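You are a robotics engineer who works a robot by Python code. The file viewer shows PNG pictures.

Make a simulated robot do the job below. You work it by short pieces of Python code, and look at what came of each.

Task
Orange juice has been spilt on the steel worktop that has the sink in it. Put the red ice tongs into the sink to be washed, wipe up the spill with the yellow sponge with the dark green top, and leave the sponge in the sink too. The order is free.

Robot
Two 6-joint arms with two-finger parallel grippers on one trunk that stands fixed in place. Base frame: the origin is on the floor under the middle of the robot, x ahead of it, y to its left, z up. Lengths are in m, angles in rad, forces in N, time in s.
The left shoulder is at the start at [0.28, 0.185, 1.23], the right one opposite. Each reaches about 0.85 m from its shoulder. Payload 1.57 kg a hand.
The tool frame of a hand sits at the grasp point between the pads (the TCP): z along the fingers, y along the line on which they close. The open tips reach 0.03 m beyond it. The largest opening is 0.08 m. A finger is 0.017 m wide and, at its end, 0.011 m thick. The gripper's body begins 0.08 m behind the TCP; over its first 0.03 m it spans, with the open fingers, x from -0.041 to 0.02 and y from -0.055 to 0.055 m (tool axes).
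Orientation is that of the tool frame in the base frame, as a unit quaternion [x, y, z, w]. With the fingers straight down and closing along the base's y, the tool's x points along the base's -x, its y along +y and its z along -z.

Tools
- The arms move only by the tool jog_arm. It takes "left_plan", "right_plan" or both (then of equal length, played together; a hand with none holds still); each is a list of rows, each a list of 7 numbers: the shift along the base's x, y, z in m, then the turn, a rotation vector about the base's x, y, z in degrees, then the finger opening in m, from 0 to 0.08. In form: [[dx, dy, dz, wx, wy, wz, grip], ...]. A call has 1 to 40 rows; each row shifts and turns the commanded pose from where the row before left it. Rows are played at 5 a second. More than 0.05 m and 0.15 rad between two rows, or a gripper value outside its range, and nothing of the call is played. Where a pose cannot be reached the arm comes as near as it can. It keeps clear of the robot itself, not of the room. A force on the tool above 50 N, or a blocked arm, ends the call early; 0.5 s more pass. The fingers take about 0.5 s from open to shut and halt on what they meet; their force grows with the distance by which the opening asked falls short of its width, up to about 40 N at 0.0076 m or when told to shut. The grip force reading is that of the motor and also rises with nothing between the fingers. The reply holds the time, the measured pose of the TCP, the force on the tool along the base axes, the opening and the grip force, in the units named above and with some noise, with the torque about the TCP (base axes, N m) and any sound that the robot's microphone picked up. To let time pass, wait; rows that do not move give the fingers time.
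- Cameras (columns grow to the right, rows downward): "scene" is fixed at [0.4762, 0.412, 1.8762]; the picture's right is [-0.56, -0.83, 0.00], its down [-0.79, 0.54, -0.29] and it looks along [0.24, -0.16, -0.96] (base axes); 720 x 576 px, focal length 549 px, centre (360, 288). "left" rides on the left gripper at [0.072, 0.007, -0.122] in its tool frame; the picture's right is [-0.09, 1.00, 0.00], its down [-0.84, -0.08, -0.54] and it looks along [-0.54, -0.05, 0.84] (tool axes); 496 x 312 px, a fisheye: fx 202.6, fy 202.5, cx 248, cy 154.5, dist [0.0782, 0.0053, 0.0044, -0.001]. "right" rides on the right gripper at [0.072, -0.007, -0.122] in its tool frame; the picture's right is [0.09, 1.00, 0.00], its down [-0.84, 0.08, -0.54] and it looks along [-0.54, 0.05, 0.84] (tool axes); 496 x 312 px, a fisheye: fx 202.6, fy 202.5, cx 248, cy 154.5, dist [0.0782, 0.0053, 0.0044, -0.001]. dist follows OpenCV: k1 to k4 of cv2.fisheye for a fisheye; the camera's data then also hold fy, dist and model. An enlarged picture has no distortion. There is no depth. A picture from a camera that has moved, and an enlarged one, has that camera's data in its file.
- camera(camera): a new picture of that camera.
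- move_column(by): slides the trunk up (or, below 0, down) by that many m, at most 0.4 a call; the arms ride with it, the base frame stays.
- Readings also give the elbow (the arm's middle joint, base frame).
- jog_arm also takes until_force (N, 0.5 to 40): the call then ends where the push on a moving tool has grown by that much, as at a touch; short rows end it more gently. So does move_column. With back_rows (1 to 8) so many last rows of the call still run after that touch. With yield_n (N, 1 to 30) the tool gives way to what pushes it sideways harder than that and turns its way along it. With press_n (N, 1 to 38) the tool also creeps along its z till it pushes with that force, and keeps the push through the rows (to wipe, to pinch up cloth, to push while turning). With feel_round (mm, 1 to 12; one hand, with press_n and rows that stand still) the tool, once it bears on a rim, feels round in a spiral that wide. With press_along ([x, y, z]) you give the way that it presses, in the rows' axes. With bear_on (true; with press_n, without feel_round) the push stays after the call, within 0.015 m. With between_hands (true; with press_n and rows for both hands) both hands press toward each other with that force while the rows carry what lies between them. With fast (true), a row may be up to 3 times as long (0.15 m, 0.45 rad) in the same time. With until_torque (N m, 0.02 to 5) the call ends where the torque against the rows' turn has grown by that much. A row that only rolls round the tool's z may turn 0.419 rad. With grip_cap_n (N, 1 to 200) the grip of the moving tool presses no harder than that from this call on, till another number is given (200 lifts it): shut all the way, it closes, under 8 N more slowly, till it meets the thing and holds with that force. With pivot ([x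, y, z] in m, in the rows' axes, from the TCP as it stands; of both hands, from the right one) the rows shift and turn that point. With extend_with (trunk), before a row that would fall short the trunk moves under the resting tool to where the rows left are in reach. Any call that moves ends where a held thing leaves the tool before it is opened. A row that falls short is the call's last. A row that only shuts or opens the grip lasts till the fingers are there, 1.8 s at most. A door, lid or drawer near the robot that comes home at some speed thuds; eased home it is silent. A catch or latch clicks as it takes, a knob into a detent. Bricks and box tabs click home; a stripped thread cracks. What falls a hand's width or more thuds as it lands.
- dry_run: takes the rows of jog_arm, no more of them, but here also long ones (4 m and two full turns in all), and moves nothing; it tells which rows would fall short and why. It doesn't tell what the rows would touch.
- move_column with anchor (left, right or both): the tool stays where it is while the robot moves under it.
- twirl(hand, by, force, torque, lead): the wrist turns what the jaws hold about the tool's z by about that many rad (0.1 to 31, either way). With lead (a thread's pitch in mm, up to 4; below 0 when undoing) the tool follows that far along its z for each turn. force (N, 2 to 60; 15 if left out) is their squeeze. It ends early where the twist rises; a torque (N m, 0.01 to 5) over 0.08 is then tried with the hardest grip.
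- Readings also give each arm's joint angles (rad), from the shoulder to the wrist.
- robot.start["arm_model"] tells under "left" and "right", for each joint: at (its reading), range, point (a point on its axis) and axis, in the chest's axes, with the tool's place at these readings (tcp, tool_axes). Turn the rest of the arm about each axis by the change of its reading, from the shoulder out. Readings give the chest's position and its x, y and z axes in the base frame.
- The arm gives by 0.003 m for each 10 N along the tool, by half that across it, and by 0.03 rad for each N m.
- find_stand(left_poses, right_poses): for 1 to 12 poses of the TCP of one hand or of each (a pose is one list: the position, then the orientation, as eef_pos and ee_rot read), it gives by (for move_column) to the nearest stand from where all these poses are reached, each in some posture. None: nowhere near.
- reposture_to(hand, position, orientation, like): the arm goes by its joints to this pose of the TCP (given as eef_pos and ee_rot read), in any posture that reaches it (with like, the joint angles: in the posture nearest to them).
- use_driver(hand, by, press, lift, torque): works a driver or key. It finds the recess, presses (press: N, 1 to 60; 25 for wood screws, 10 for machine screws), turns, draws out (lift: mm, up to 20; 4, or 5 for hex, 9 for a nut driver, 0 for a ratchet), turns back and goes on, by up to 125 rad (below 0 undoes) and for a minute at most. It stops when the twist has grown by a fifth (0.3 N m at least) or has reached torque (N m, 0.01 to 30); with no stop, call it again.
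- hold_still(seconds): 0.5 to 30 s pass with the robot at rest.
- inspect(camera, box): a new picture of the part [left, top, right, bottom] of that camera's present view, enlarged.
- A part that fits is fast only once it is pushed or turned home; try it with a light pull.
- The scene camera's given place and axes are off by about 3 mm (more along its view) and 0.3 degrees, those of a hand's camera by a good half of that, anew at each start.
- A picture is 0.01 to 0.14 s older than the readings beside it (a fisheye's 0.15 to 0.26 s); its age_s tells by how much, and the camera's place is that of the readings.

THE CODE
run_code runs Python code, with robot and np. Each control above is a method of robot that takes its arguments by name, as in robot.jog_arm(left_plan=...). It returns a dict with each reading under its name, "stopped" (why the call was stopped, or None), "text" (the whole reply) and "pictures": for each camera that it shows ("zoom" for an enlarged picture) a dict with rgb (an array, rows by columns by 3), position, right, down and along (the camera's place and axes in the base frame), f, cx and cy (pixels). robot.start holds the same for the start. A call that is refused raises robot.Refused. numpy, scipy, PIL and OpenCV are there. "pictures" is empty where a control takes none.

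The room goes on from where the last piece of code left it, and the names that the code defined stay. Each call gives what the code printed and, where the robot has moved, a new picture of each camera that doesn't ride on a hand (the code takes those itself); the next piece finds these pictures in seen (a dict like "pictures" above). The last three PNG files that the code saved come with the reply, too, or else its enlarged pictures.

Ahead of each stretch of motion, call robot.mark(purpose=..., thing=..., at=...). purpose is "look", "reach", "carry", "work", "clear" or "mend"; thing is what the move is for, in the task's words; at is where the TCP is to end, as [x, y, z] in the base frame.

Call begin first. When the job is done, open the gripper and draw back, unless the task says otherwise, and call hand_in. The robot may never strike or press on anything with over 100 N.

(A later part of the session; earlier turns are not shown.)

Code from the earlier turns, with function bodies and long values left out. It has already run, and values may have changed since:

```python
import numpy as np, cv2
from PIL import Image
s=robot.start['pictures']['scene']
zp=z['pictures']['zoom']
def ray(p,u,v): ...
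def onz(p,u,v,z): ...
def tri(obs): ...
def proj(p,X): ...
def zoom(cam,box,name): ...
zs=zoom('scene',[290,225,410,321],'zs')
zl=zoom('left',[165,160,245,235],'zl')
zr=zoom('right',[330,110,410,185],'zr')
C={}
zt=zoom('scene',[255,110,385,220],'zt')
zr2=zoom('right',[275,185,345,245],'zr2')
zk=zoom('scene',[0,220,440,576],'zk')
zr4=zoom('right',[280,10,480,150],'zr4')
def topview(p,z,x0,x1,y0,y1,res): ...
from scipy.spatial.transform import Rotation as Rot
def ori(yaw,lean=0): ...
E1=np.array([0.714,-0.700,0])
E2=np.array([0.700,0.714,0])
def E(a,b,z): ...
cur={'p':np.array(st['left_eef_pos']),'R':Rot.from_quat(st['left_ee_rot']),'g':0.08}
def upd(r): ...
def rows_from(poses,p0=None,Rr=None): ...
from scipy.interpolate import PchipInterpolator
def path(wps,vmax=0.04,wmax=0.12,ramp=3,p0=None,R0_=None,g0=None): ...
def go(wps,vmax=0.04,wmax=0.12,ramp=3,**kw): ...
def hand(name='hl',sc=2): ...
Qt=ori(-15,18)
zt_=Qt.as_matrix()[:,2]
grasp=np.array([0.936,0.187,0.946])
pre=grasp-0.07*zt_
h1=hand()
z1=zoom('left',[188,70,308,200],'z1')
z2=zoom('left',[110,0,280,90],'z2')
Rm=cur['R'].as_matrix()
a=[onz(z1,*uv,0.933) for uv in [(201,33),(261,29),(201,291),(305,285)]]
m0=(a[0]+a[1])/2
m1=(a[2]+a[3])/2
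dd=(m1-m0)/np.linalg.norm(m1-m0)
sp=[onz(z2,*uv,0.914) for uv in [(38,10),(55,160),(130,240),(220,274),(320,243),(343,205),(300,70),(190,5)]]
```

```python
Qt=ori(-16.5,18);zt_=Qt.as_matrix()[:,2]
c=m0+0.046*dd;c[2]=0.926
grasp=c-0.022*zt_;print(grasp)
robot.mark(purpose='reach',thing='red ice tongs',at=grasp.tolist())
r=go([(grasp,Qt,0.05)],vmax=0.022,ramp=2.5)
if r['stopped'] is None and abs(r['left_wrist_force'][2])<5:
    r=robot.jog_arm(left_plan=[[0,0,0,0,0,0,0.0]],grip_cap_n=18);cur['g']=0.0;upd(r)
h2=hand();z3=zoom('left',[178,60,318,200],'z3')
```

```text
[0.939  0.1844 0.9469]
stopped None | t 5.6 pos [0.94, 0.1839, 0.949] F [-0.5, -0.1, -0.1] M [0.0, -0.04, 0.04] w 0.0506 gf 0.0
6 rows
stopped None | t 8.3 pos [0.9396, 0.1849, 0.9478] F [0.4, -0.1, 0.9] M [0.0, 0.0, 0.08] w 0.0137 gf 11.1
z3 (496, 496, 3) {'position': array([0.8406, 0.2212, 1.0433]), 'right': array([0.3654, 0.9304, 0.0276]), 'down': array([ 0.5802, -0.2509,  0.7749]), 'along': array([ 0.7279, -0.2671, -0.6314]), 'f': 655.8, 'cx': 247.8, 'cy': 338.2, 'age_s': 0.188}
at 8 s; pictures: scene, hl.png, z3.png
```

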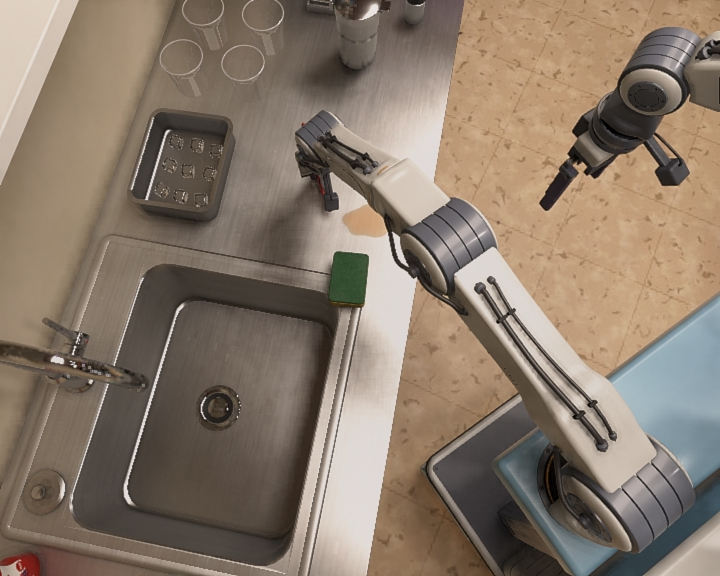

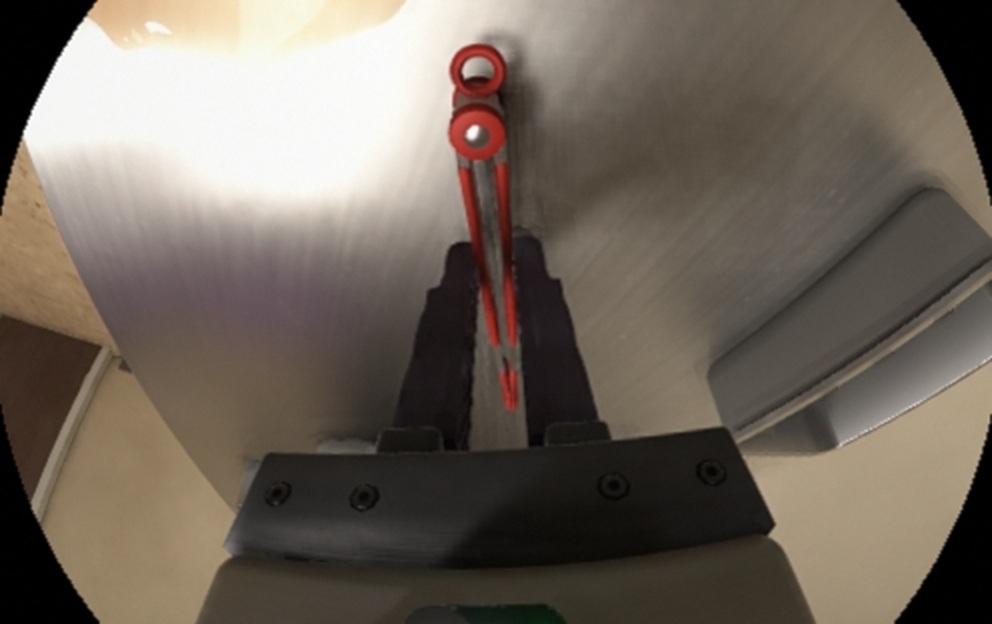

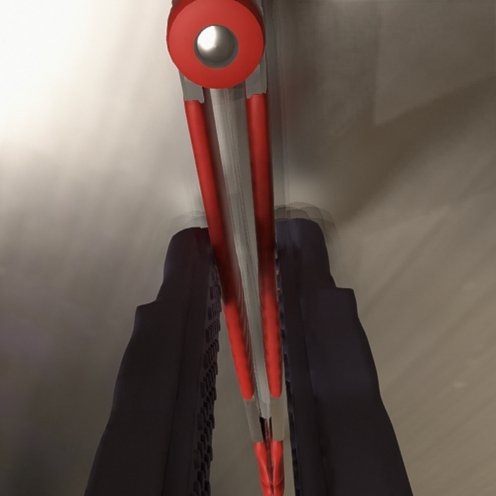

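```python
def e(p): return np.array([p@E1,p@E2,p[2]])
for uv in [(207,430),(290,145),(400,143),(520,170),(460,510),(230,470)]: print(uv,e(onz(zk,*uv,0.745)))
print('tray corner',tri([(s,217,210),(h1,450,108)]))
print('camera back edge',onz(seen['scene'],333,211,1.04),cur['p'])
Qs=ori(42,18)
wps=[([0.925,0.195,1.02],ori(-14,18),0.0),([0.84,0.30,1.07],ori(10,18),0.0),(E(0.212,0.875,1.03),ori(39,18),0.0),(E(0.205,0.885,0.93),Qs,0.0),(E(0.205,0.885,0.80),Qs,0.0)]
ps=path(wps,0.04,0.12)
for p,Q,g in ps:
    M=Q.as_matrix();hd=-M[:,0].copy();hd[2]=0;hd/=np.linalg.norm(hd)
    print(p,'tip',e(p+0.137*hd-[0,0,0.035]),'cam',e(p+M@[0.102,0,-0.13]),'wrist',e(p-0.225*M[:,2]))
print(robot.dry_run(left_plan=rows_from(ps))['text'])
zy=zoom('scene',[110,90,270,240],'zy')
```

```text
(207, 430) [-0.0891  1.0593  0.745 ]
(290, 145) [0.2697 1.0583 0.745 ]
(400, 143) [0.2985 0.9168 0.745 ]
(520, 170) [0.2915 0.7544 0.745 ]
(460, 510) [-0.1203  0.7416  0.745 ]
(230, 470) [-0.1271  1.0191  0.745 ]
tray corner (array([0.9622, 0.3907, 0.9822]), [0.001, 0.001])
camera back edge [0.8206 0.2338 1.04  ] [0.9396 0.1849 0.9478]
[0.939  0.1851 0.9571] tip [0.6616 0.8541 0.9221] cam [0.4199 0.7248 1.0492] wrist [0.4794 0.7568 1.1711]
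[0.9362 0.1866 0.9795] tip [0.6581 0.8541 0.9445] cam [0.4172 0.7232 1.0716] wrist [0.4766 0.7555 1.1935]
[0.9277 0.1929 1.0138] tip [0.6461 0.8556 0.9788] cam [0.4085 0.7187 1.1059] wrist [0.4671 0.7524 1.2278]
[0.907  0.2127 1.0406] tip [0.6114 0.8648 1.0056] cam [0.3859 0.7087 1.1327] wrist [0.4416 0.7472 1.2546]
[0.8831 0.2405 1.0563] tip [0.5651 0.8803 1.0213] cam [0.3592 0.6993 1.1484] wrist [0.41   0.7439 1.2703]
[0.8598 0.2704 1.0662] tip [0.516  0.897  1.0312] cam [0.3332 0.6927 1.1583] wrist [0.3783 0.7431 1.2802]
[0.8382 0.3031 1.07  ] tip [0.4649 0.9154 1.035 ] cam [0.3077 0.6907 1.1621] wrist [0.3465 0.7462 1.284 ]
[0.8196 0.3384 1.068 ] tip [0.4142 0.9355 1.033 ] cam [0.2825 0.695  1.1601] wrist [0.315  0.7544 1.282 ]
[0.8028 0.3743 1.0638] tip [0.3644 0.9555 1.0288] cam [0.2579 0.7028 1.1559] wrist [0.2842 0.7652 1.2778]
[0.7872 0.4106 1.0574] tip [0.3151 0.975  1.0224] cam [0.2341 0.7131 1.1495] wrist [0.2541 0.7777 1.2714]
[0.7729 0.4466 1.0478] tip [0.2668 0.9941 1.0128] cam [0.2117 0.7256 1.1399] wrist [0.2253 0.7918 1.2618]
[0.7639 0.4777 1.0269] tip [0.2259 1.012  0.9919] cam [0.1961 0.7394 1.119 ] wrist [0.2035 0.8067 1.2409]
[0.7649 0.4849 0.9877] tip [0.2174 1.0182 0.9527] cam [0.196  0.7449 1.0798] wrist [0.2013 0.8123 1.2016]
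[0.7657 0.488  0.9478] tip [0.2139 1.0211 0.9128] cam [0.1964 0.7475 1.04  ] wrist [0.2007 0.815  1.1618]
[0.7659 0.4884 0.9079] tip [0.2135 1.0215 0.8729] cam [0.1964 0.7479 1.    ] wrist [0.2006 0.8154 1.1219]
[0.7659 0.4884 0.8679] tip [0.2135 1.0215 0.8329] cam [0.1964 0.7479 0.96  ] wrist [0.2006 0.8154 1.0819]
[0.7659 0.4884 0.832 ] tip [0.2135 1.0215 0.797 ] cam [0.1964 0.7479 0.9241] wrist [0.2006 0.8154 1.046 ]
[0.7659 0.4884 0.8093] tip [0.2135 1.0215 0.7743] cam [0.1964 0.7479 0.9014] wrist [0.2006 0.8154 1.0233]
[0.7659 0.4884 0.8   ] tip [0.2135 1.0215 0.765 ] cam [0.1964 0.7479 0.8921] wrist [0.2006 0.8154 1.014 ]
every row is in reach
zy (576, 720, 3) {'position': array([0.4762, 0.412 , 1.8762]), 'right': array([-0.559 , -0.8291,  0.    ]), 'down': array([-0.7939,  0.5353, -0.2883]), 'along': array([ 0.239 , -0.1612, -0.9575]), 'f': 2109.7, 'cx': 1012.8, 'cy': 760.3, 'age_s': 0.078}
at 8 s; pictures: scene, zy.png
```

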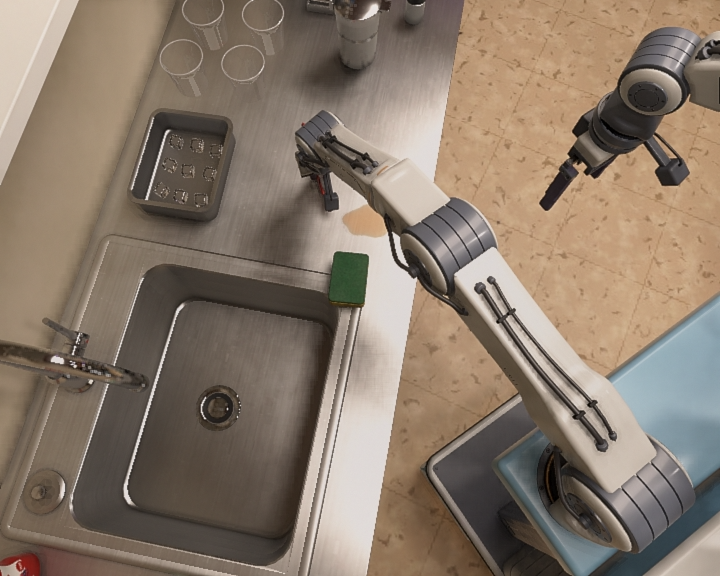

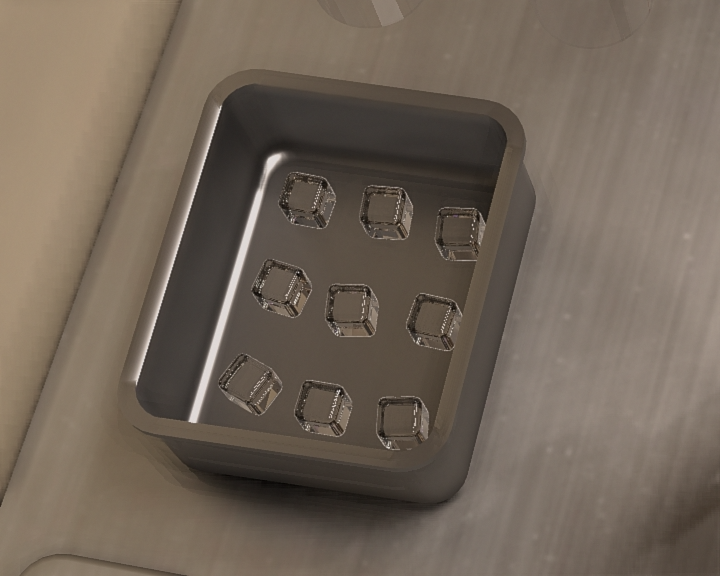

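```python
robot.mark(purpose='carry',thing='red ice tongs',at=E(0.205,0.885,0.776).tolist())
r=go(wps,0.04,0.12)
h3=hand()
```

```text
stopped None | t 12.6 pos [0.7662, 0.4892, 0.8001] F [0.4, -0.4, -0.4] M [-0.01, 0.03, 0.0] w 0.0137 gf 18.2
19 rows
at 13 s; pictures: scene, hl.png
```

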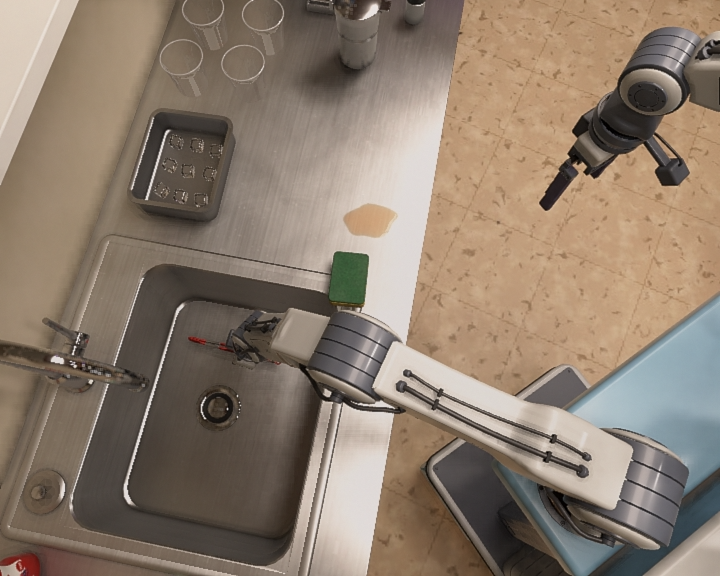

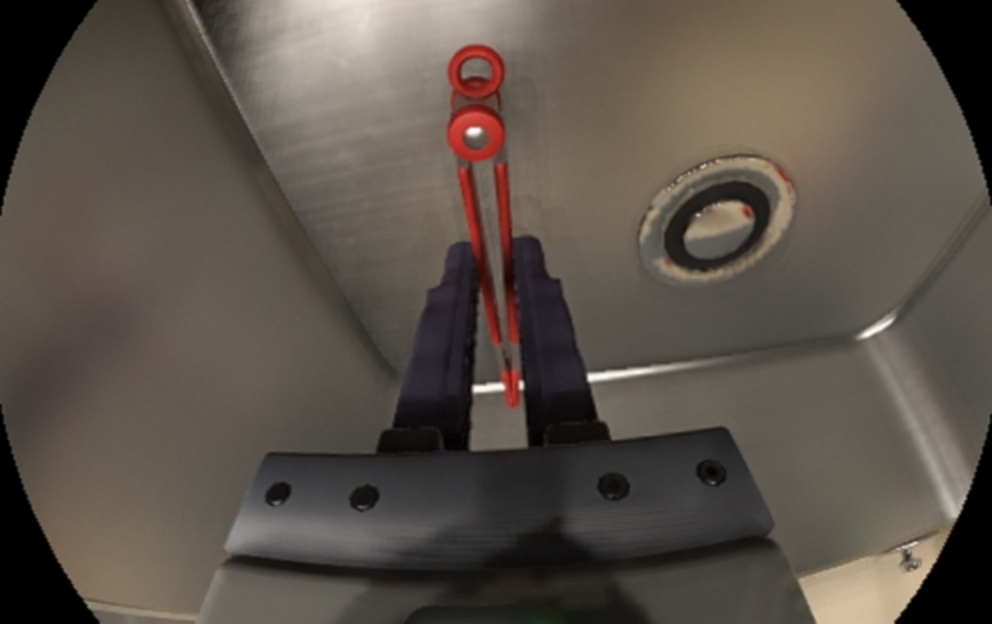

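```python
print('drain',tri([(zk,353,303),(h3,358.5,111)]),tri([(zr4,240,457),(h3,358.5,111)]))
r=robot.jog_arm(left_plan=[[0,0,-0.005,0,0,0,0.0]]*7,until_force=2.5);upd(r)
print(r['text'][:300])
h4=hand()
```

```text
drain (array([0.711 , 0.6019, 0.7295]), [0.0023, 0.0023]) (array([0.705 , 0.5838, 0.7497]), [0.0033, 0.0033])
stopped stopped in row 7 (left hand): the force on the tool changed by as much as was asked; the commanded pose now lies on the row's line, as far along as the tool got | t 14.5 pos [0.7657, 0.4873, 0.7791] F [0.5, 0.1, -1.2] M [0.01, 0.01, -0.01] w 0.0136 gf 18.3
time: 14.5
left_eef_pos: [0.7657, 0.4873, 0.7791]
left_ee_rot: [-0.353, 0.922, 0.057, 0.147]
left_wrist_force: [0.5, 0.1, -1.2]
left_moment: [0.01, 0.01, -0.01]
left_width: 0.0136
left_grip_force: 18.3
left_joint angles: [0.532, 1.464, 0.0, 1.169, -0.304, 0.208, 0.487]
left_elbow: [0.5659, 0.3516, 1
at 14 s; pictures: scene, hl.png
```

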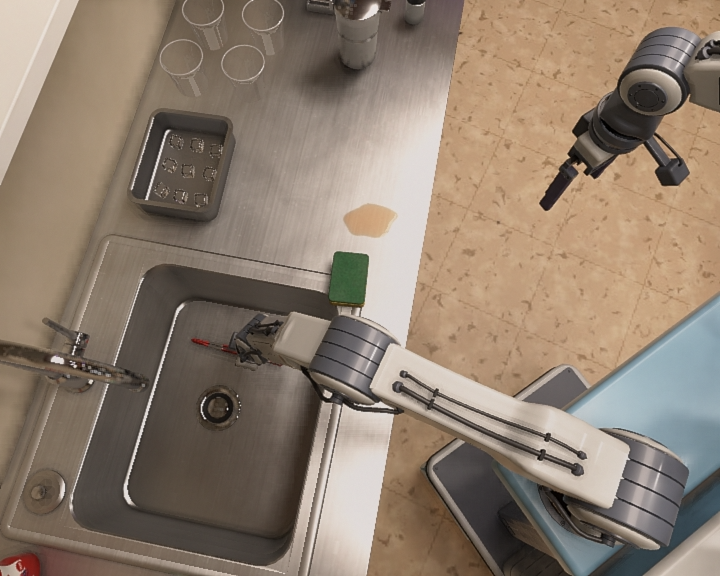

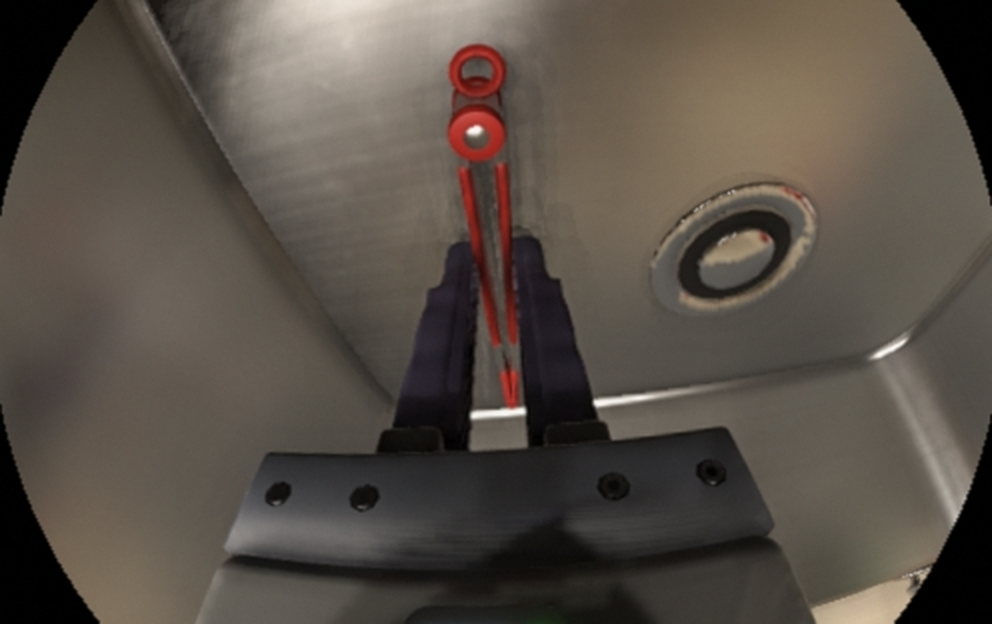

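```python
p=cur['p'].copy()
robot.mark(purpose='clear',thing='red ice tongs',at=(p+[0,0,0.05]).tolist())
r=robot.jog_arm(left_plan=[[0,0,0,0,0,0,g] for g in (0.02,0.03,0.042,0.05)]);cur['g']=0.05;upd(r)
Qg=ori(-40,8);zg=Qg.as_matrix()[:,2]
sc=np.mean(list(C.values()),0);print(sc)
pre=np.array([sc[0],sc[1],0.935])-(0.02+0.065)*zg
wps=[(p+[0,0,0.08],Qs,0.055),(p+[-0.005,-0.01,0.19],ori(30,16),0.07),(E(0.27,0.79,1.045),ori(-8,11),0.08),(pre,Qg,0.08)]
ps=path(wps,0.04,0.13)
for q,Q,g in ps:
    M=Q.as_matrix();print(e(q+0.03*M[:,2]),'cam',e(q+M@[0.102,0,-0.13]),'wrist',e(q-0.225*M[:,2]))
d=robot.dry_run(left_plan=rows_from(ps));print(d['text'])
if 'every row' in d['text']:
    robot.mark(purpose='reach',thing='yellow sponge with the dark green top',at=pre.tolist())
    r=go(wps,0.04,0.13)
    h5=hand();z5=zoom('left',[168,40,328,200],'z5')
```

```text
stopped None | t 15.8 pos [0.7643, 0.4868, 0.7782] F [-1.1, 0.5, -0.1] M [-0.01, 0.0, 0.03] w 0.0504 gf 0.0
[0.7351 0.2563 0.9457]
[0.2057 0.8923 0.7589] cam [0.1965 0.7458 0.8792] wrist [0.2009 0.813  1.0013]
[0.2059 0.8929 0.7814] cam [0.1969 0.7465 0.9017] wrist [0.2012 0.8137 1.0238]
[0.2062 0.8932 0.8171] cam [0.1971 0.7469 0.9376] wrist [0.2013 0.8144 1.0596]
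[0.2065 0.8923 0.8567] cam [0.195  0.7468 0.9779] wrist [0.2003 0.8147 1.0995]
[0.2079 0.8888 0.8961] cam [0.187  0.7458 1.019 ] wrist [0.1969 0.8146 1.1398]
[0.2106 0.8826 0.935 ] cam [0.1751 0.7446 1.0603] wrist [0.1929 0.8138 1.1799]
[0.2175 0.8714 0.9626] cam [0.1659 0.741  1.0904] wrist [0.1934 0.8093 1.2088]
[0.2289 0.8558 0.983 ] cam [0.1624 0.7349 1.1132] wrist [0.1996 0.8009 1.2302]
[0.2421 0.8381 0.9985] cam [0.1621 0.7285 1.1311] wrist [0.2086 0.7907 1.2468]
[0.256  0.8193 1.0094] cam [0.1641 0.7225 1.1443] wrist [0.2194 0.7798 1.2587]
[0.2699 0.8    1.0151] cam [0.1679 0.7172 1.152 ] wrist [0.2312 0.7683 1.2652]
[0.2834 0.7803 1.0152] cam [0.1731 0.7126 1.154 ] wrist [0.2437 0.7563 1.2659]
[0.2973 0.7593 1.013 ] cam [0.1809 0.7071 1.1534] wrist [0.2577 0.742  1.2644]
[0.3119 0.737  1.0079] cam [0.1913 0.7006 1.1498] wrist [0.2732 0.7257 1.2597]
[0.3254 0.7161 0.9999] cam [0.2029 0.6939 1.1431] wrist [0.2883 0.7096 1.2521]
[0.3341 0.7026 0.9929] cam [0.2112 0.6894 1.1368] wrist [0.2982 0.6988 1.2453]
[0.3378 0.6969 0.9895] cam [0.2149 0.6874 1.1337] wrist [0.3024 0.6942 1.242 ]
every row is in reach
stopped None | t 20.0 pos [0.7267, 0.2658, 1.0202] F [0.7, -0.8, -0.4] M [-0.01, -0.03, -0.04] w 0.0796 gf 0.1
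17 rows
z5 (496, 496, 3) {'position': array([0.6633, 0.3271, 1.1306]), 'right': array([0.7084, 0.7058, 0.0115]), 'down': array([ 0.53  , -0.5425,  0.6518]), 'along': array([ 0.4662, -0.4556, -0.7584]), 'f': 551.5, 'cx': 247.8, 'cy': 359.9, 'age_s': 0.183}
at 20 s; pictures: scene, hl.png, z5.png
```

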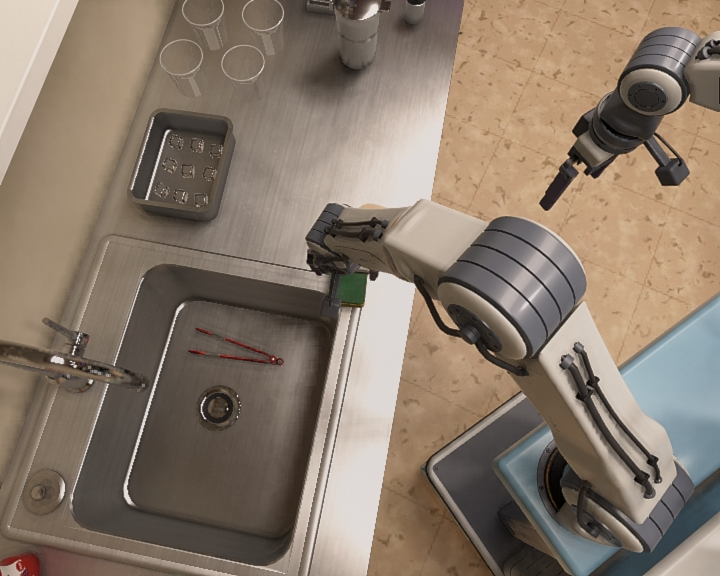

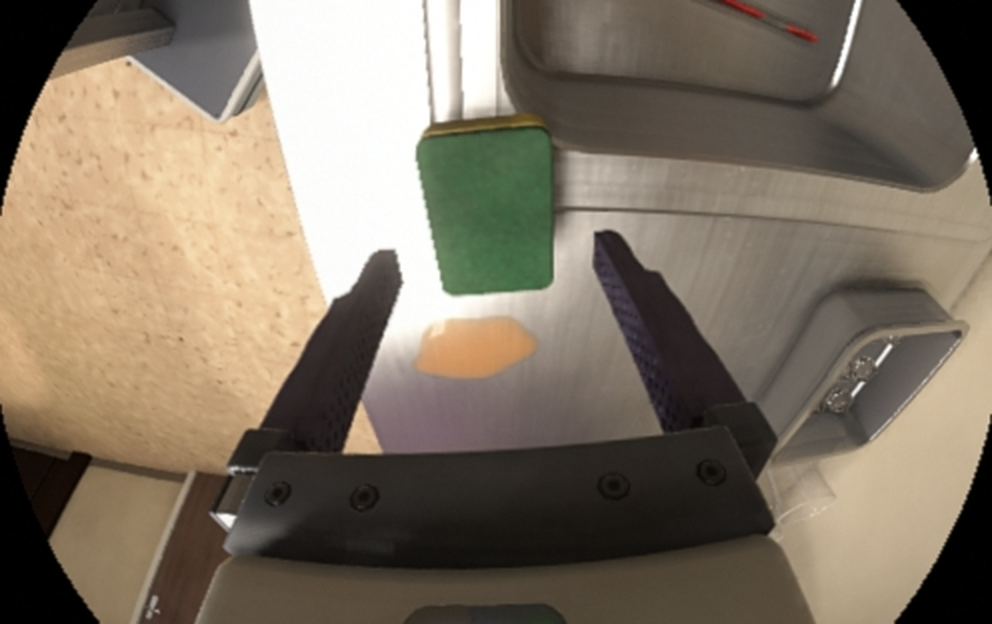

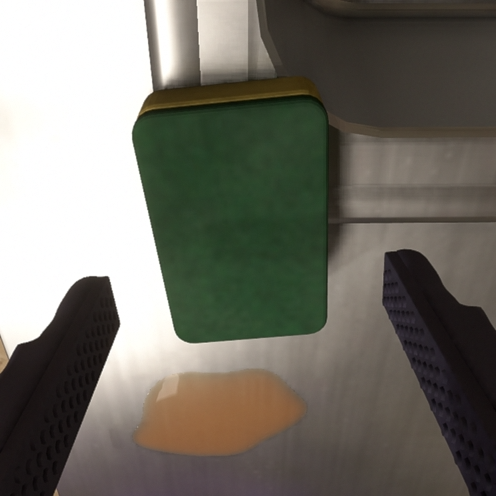

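```python
U={'TL':((264,154),(305,286),(168,369),(326,334)),'TR':((477,174),(187,230),(107,287),(178,345)),'BR':((447,476),(283,104),(299,167),(130,116)),'BL':((229,455),(403,163),(360,255),(328,98))}
K={}
for n,(a,b,c,d) in U.items():
    print(n,tri([(zl,*b),(z5,*d)]),tri([(zr,*c),(z5,*d)]))
    K[n]=onz(z5,*d,0.947)
print(K)
kc=np.mean(list(K.values()),0);ax=(K['TL']+K['TR']-K['BL']-K['BR'])/2
print(kc,np.degrees(np.arctan2(ax[1],ax[0])),np.linalg.norm(ax),np.linalg.norm(K['TL']-K['TR']),np.linalg.norm(K['BL']-K['BR']))
print('spill',np.array([e(onz(z5,*uv,0.914)) for uv in [(135,437),(148,395),(165,377),(250,369),(290,385),(305,410),(270,437),(225,456),(160,451)]]))
print('edge',e(onz(h5,127,10,0.913)),e(onz(h5,160,135,0.913)),e(onz(h5,187,215,0.913)))
print('rim',e(onz(z5,400,220,0.916)))
# sponge bottom edge at sink side
for h in (0.912,0.916,0.92,0.924):
    print(h,(onz(z5,235,83,h)-kc)@ax/np.linalg.norm(ax),(onz(zs,340,490,h)-sc)@ax/np.linalg.norm(ax))
```

```text
TL (array([0.7898, 0.2488, 0.9478]), [0.0016, 0.0016]) (array([0.7912, 0.2497, 0.9466]), [0.001, 0.001])
TR (array([0.7519, 0.197 , 0.9421]), [0.0013, 0.0013]) (array([0.7487, 0.2012, 0.9456]), [0.0007, 0.0007])
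BR (array([0.6776, 0.2606, 0.9455]), [0.0017, 0.0017]) (array([0.6784, 0.2619, 0.9449]), [0.0009, 0.0009])
BL (array([0.7182, 0.3086, 0.9451]), [0.002, 0.002]) (array([0.7184, 0.3106, 0.9472]), [0.0005, 0.0005])
{'TL': array([0.7896, 0.2501, 0.947 ]), 'TR': array([0.7488, 0.2019, 0.947 ]), 'BR': array([0.6774, 0.263 , 0.947 ]), 'BL': array([0.718 , 0.3107, 0.947 ])}
[0.7335 0.2564 0.947 ] -40.36484203756214 0.0939079705115281 0.06319109481431648 0.06264105213777642
spill [[0.489  0.6313 0.914 ]
 [0.4549 0.6434 0.914 ]
 [0.4418 0.6541 0.914 ]
 [0.4371 0.6992 0.914 ]
 [0.4491 0.7207 0.914 ]
 [0.4686 0.7299 0.914 ]
 [0.4909 0.7105 0.914 ]
 [0.5076 0.6834 0.914 ]
 [0.5019 0.6445 0.914 ]]
edge [0.2363 0.5781 0.913 ] [0.394  0.5786 0.913 ] [0.59   0.5732 0.913 ]
rim [0.3525 0.7634 0.916 ]
0.912 -0.04504113252143187 -0.04739360816851641
0.916 -0.04603274125021777 -0.048433524198718596
0.92 -0.04702434997900372 -0.04947344022892089
0.924 -0.04801595870778963 -0.05051335625912307
at 20 s; pictures: none, as the robot has not moved
```

```python
Qg=ori(-40.3,8);zg=Qg.as_matrix()[:,2]
c=np.array([0.7338,0.2560,0.937]);gs=c-0.0205*zg;print(gs,gs+0.03*zg)
robot.mark(purpose='reach',thing='yellow sponge with the dark green top',at=gs.tolist())
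r=go([(gs,Qg,0.08)],vmax=0.022,ramp=2.5)
if r['stopped'] is None and abs(r['left_wrist_force'][2])<4:
    r=robot.jog_arm(left_plan=[[0,0,0,0,0,0,0.0]],grip_cap_n=14);cur['g']=0.0;upd(r)
h6=hand();z6=zoom('left',[148,10,348,210],'z6')
```

```text
[0.7316 0.2578 0.9573] [0.7348 0.2551 0.9276]
stopped None | t 21.4 pos [0.7312, 0.2564, 0.9569] F [-1.2, 0.0, -0.6] M [0.03, -0.01, 0.01] w 0.0796 gf 0.1
5 rows
stopped None | t 26.5 pos [0.7326, 0.2566, 0.9578] F [0.0, -0.3, 2.0] M [-0.02, 0.02, 0.02] w 0.0339 gf 8.5
z6 (496, 496, 3) {'position': array([0.6699, 0.3194, 1.0686]), 'right': array([0.7138, 0.7003, 0.0134]), 'down': array([ 0.5245, -0.5471,  0.6522]), 'along': array([ 0.4642, -0.4585, -0.7579]), 'f': 405.5, 'cx': 247.8, 'cy': 366.6, 'age_s': 0.193}
at 26 s; pictures: scene, hl.png, z6.png
```

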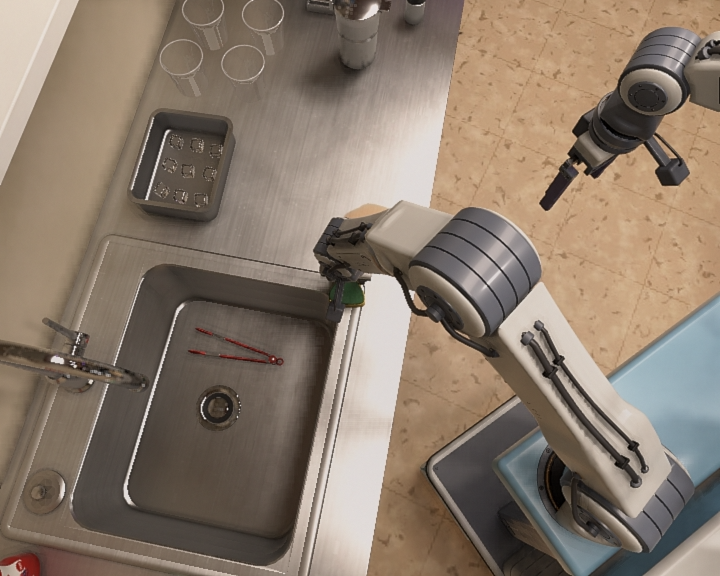

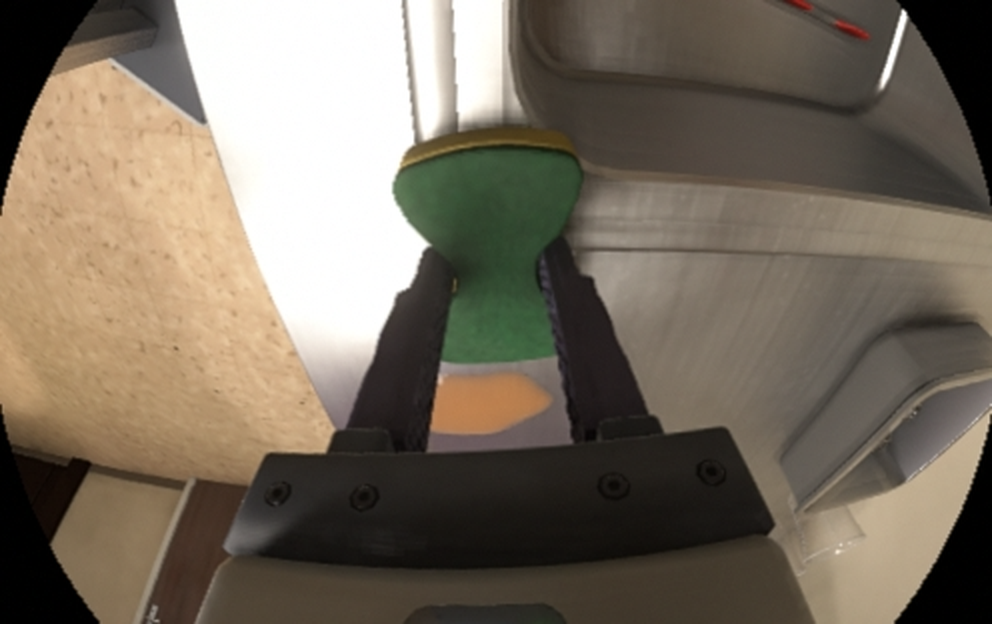

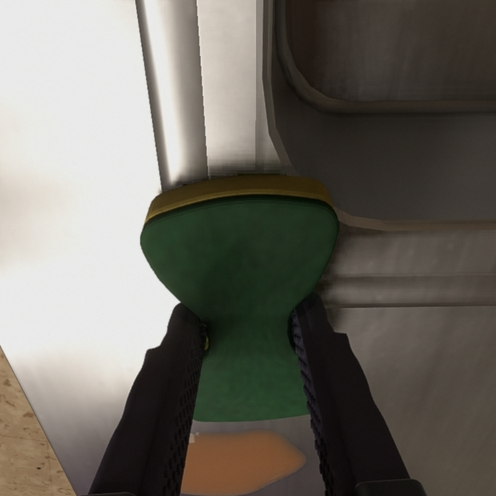

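```python
Qw=ori(-44.4,8)
p=cur['p'].copy()
start=E(0.469,0.613,0.962)
wps=[(p+[0.004,-0.004,0.022],Qg,0.042),((p+start)/2+[0,0,0.032],ori(-42.5,8),0.042),(start+[-0.002,0.003,0.014],Qw,0.042),(start,Qw,0.042)]
cur['g']=0.040
d=robot.dry_run(left_plan=rows_from(path(wps,0.025,0.12)+[(E(0.469,0.70,0.95),Qw,0.042),(E(0.469,0.78,0.95),Qw,0.042),(E(0.49,0.78,0.95),Qw,0.042)]));print(d['text'])
robot.mark(purpose='carry',thing='yellow sponge with the dark green top',at=start.tolist())
r=go(wps,0.025,0.12,ramp=2.5)
h7=hand();z7=zoom('left',[148,30,348,230],'z7')
```

```text
every row is in reach
stopped None | t 29.0 pos [0.7664, 0.1086, 0.9617] F [0.1, 0.9, -0.1] M [0.0, 0.01, 0.01] w 0.042 gf 5.5
10 rows
z7 (496, 496, 3) {'position': array([0.7058, 0.1759, 1.0722]), 'right': array([0.7616, 0.648 , 0.0138]), 'down': array([ 0.4827, -0.5813,  0.655 ]), 'along': array([ 0.4324, -0.4922, -0.7555]), 'f': 422.6, 'cx': 247.8, 'cy': 315.1, 'age_s': 0.197}
at 29 s; pictures: scene, hl.png, z7.png
```

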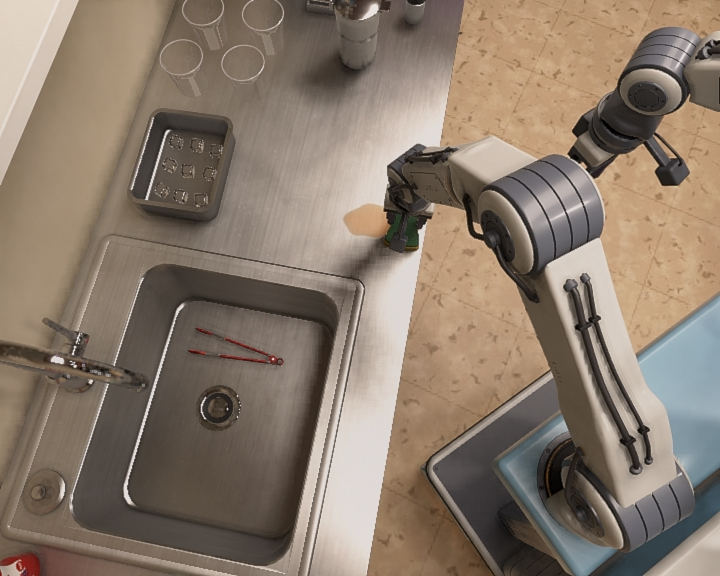

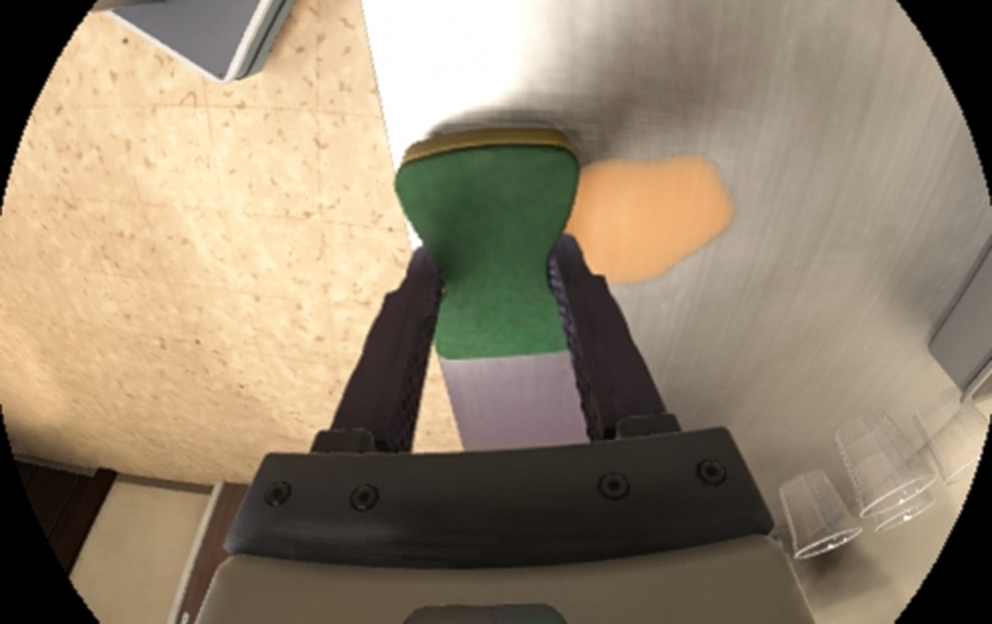

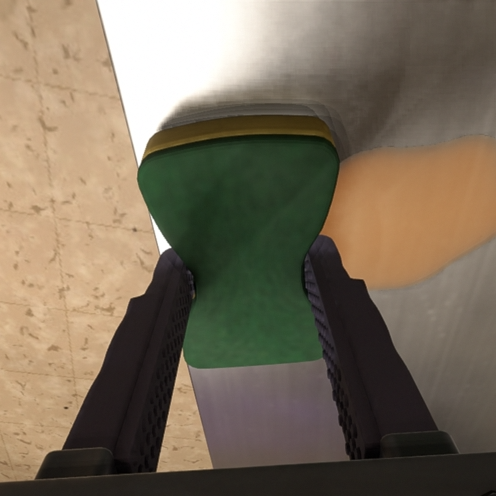

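```python
robot.mark(purpose='work',thing='orange juice spill, with the yellow sponge',at=E(0.469,0.613,0.950).tolist())
r=robot.jog_arm(left_plan=[[0,0,-0.004,0,0,0,0.042]]*4,until_force=3);upd(r)
h8=hand();z8=zoom('left',[148,30,348,230],'z8')
```

```text
stopped stopped in row 4 (left hand): the force on the tool changed by as much as was asked; the commanded pose now lies on the row's line, as far along as the tool got | t 30.3 pos [0.7648, 0.1092, 0.9557] F [-0.1, -0.1, 1.1] M [-0.04, 0.0, 0.03] w 0.0421 gf 6.4
z8 (496, 496, 3) {'position': array([0.7053, 0.176 , 1.0648]), 'right': array([0.7603, 0.6494, 0.0139]), 'down': array([ 0.4828, -0.5794,  0.6567]), 'along': array([ 0.4346, -0.4926, -0.754 ]), 'f': 422.6, 'cx': 247.8, 'cy': 315.1, 'age_s': 0.199}
at 30 s; pictures: scene, hl.png, z8.png
```

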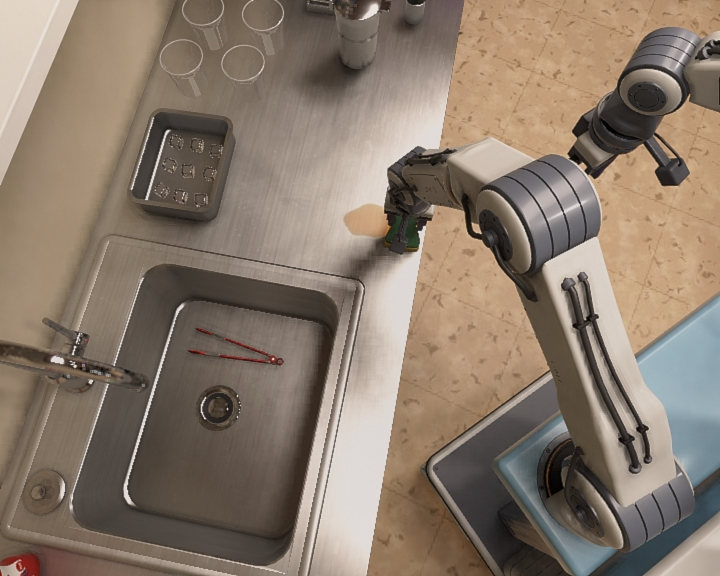

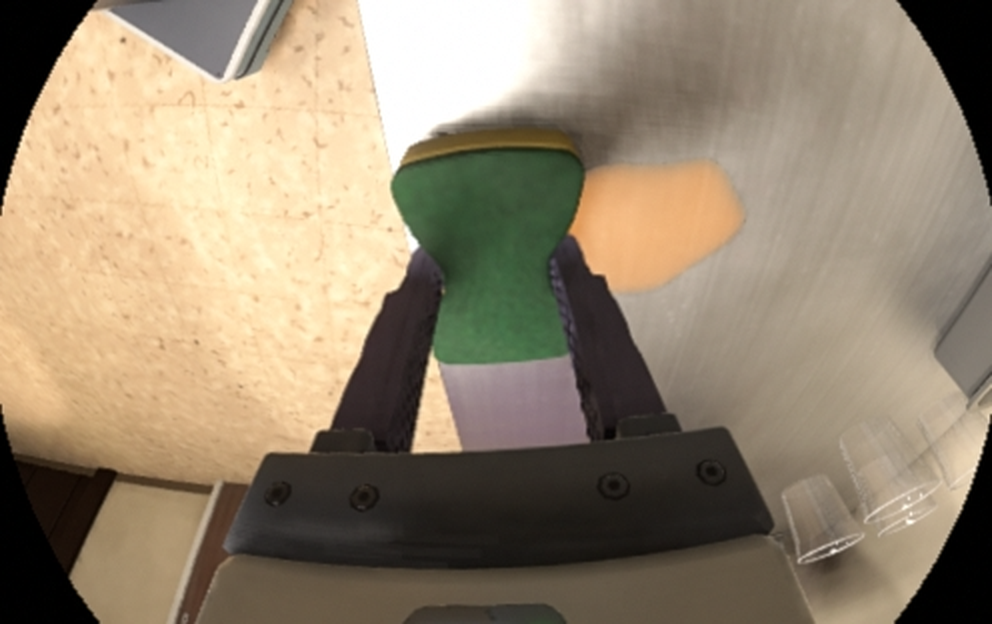

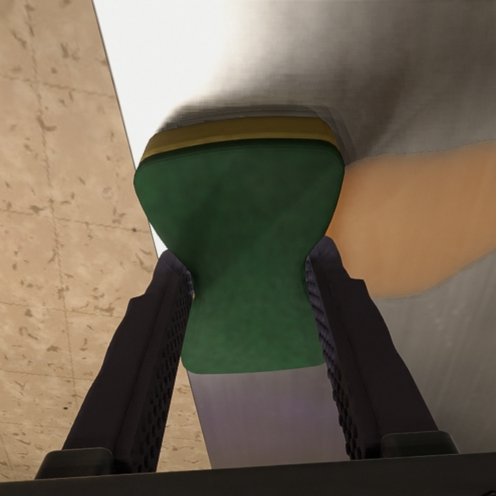

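```python
robot.mark(purpose='work',thing='orange juice spill, with the yellow sponge',at=E(0.469,0.763,0.952).tolist())
steps=[0.001,0.003]+[0.005]*28+[0.004,0.002]
r=robot.jog_arm(left_plan=[[*(E2*d),0,0,0,0.042] for d in steps],press_n=4,press_along=[0,0,-1]);upd(r);print(r['text'][:200]);print(e(cur['p']))
h9=hand();z9=zoom('left',[70,40,290,220],'z9');zq=zoom('scene',[300,160,440,272],'zq')
```

```text
stopped None | t 37.1 pos [0.8682, 0.2168, 0.9509] F [-1.7, -1.5, 4.9] M [-0.05, 0.06, -0.02] w 0.0421 gf 6.6
time: 37.1
left_eef_pos: [0.8682, 0.2168, 0.9509]
left_ee_rot: [0.376, 0.924, -0.029, 0.067]
left_wrist_force: [-1.7, -1.5, 4.9]
left_moment: [-0.05, 0.06, -0.02]
left_width: 0.0421
left_grip_force: 6
[0.4681 0.7625 0.9509]
z9 (496, 496, 3) {'position': array([0.8089, 0.2837, 1.0614]), 'right': array([0.7614, 0.6482, 0.0099]), 'down': array([ 0.4841, -0.5787,  0.6563]), 'along': array([ 0.4311, -0.495 , -0.7544]), 'f': 342.7, 'cx': 417.6, 'cy': 310.8, 'age_s': 0.177}
zq (576, 720, 3) {'position': array([0.4762, 0.412 , 1.8762]), 'right': array([-0.559 , -0.8291,  0.    ]), 'down': array([-0.7939,  0.5353, -0.2883]), 'along': array([ 0.239 , -0.1612, -0.9575]), 'f': 2825.4, 'cx': 308.6, 'cy': 658.3, 'age_s': 0.101}
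at 37 s; pictures: scene, hl.png, z9.png, zq.png
```

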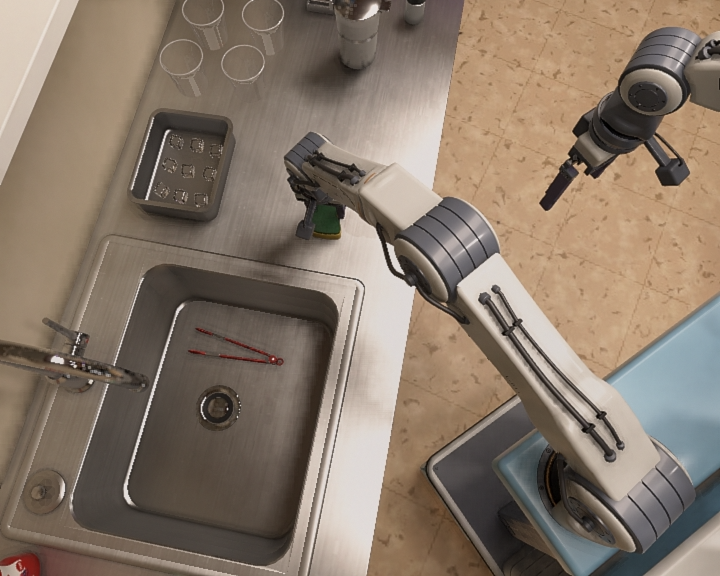

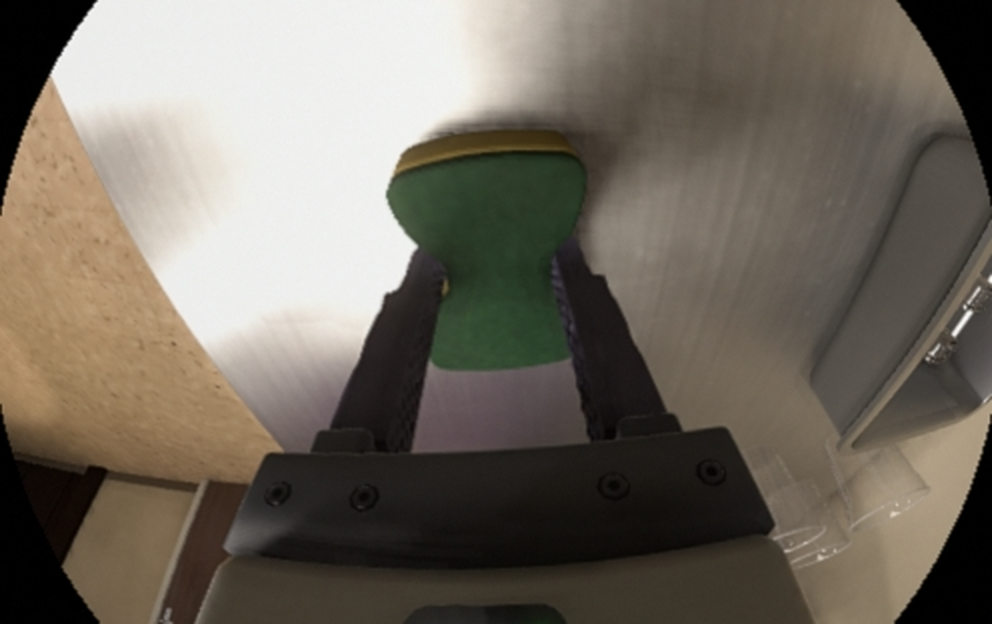

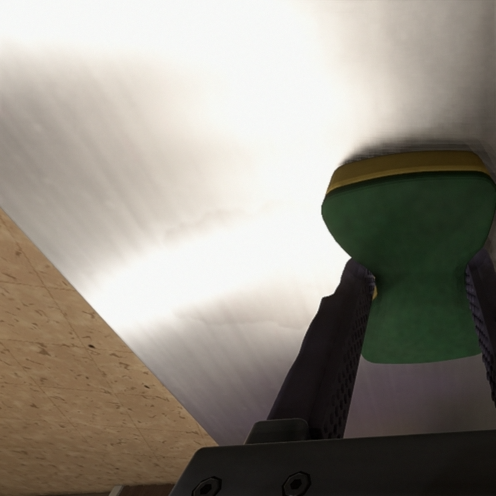

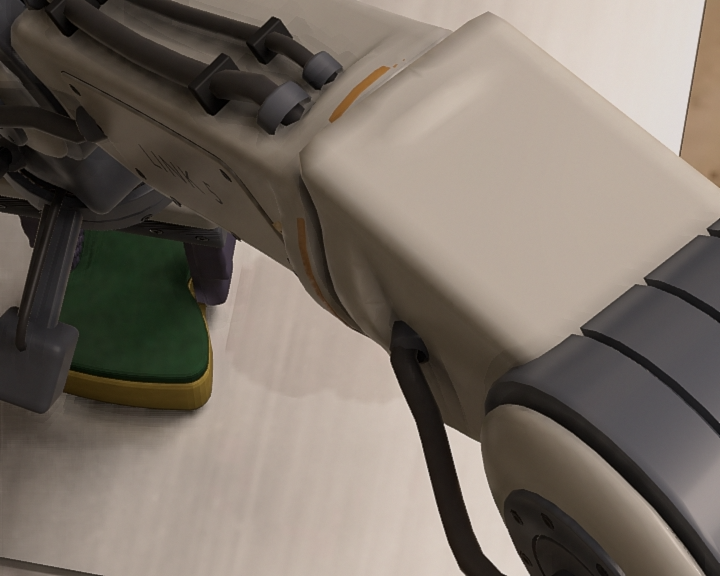

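```python
robot.mark(purpose='work',thing='orange juice spill, with the yellow sponge',at=E(0.470,0.615,0.951).tolist())
steps=[0.002,0.004]+[0.0068]*20+[0.004,0.002]
r=robot.jog_arm(left_plan=[[*(-E2*d+E1*0.002/24),0,0,0,0.042] for d in steps],press_n=5,press_along=[0,0,-1]);upd(r);print(e(cur['p']))
h10=hand();z10=zoom('left',[240,30,440,210],'z10');zq2=zoom('scene',[300,160,440,272],'zq')
```

```text
stopped None | t 42.3 pos [0.7679, 0.1116, 0.9514] F [2.2, 1.7, 4.8] M [0.08, -0.09, 0.0] w 0.0421 gf 6.3
[0.4702 0.6172 0.9514]
z10 (496, 496, 3) {'position': array([0.7094, 0.1776, 1.0613]), 'right': array([0.764 , 0.645 , 0.0163]), 'down': array([ 0.479 , -0.5839,  0.6555]), 'along': array([ 0.4323, -0.493 , -0.755 ]), 'f': 342.0, 'cx': 14.8, 'cy': 341.5, 'age_s': 0.202}
zq (576, 720, 3) {'position': array([0.4762, 0.412 , 1.8762]), 'right': array([-0.559 , -0.8291,  0.    ]), 'down': array([-0.7939,  0.5353, -0.2883]), 'along': array([ 0.239 , -0.1612, -0.9575]), 'f': 2825.4, 'cx': 308.6, 'cy': 658.3, 'age_s': 0.093}
at 42 s; pictures: scene, hl.png, z10.png, zq.png
```

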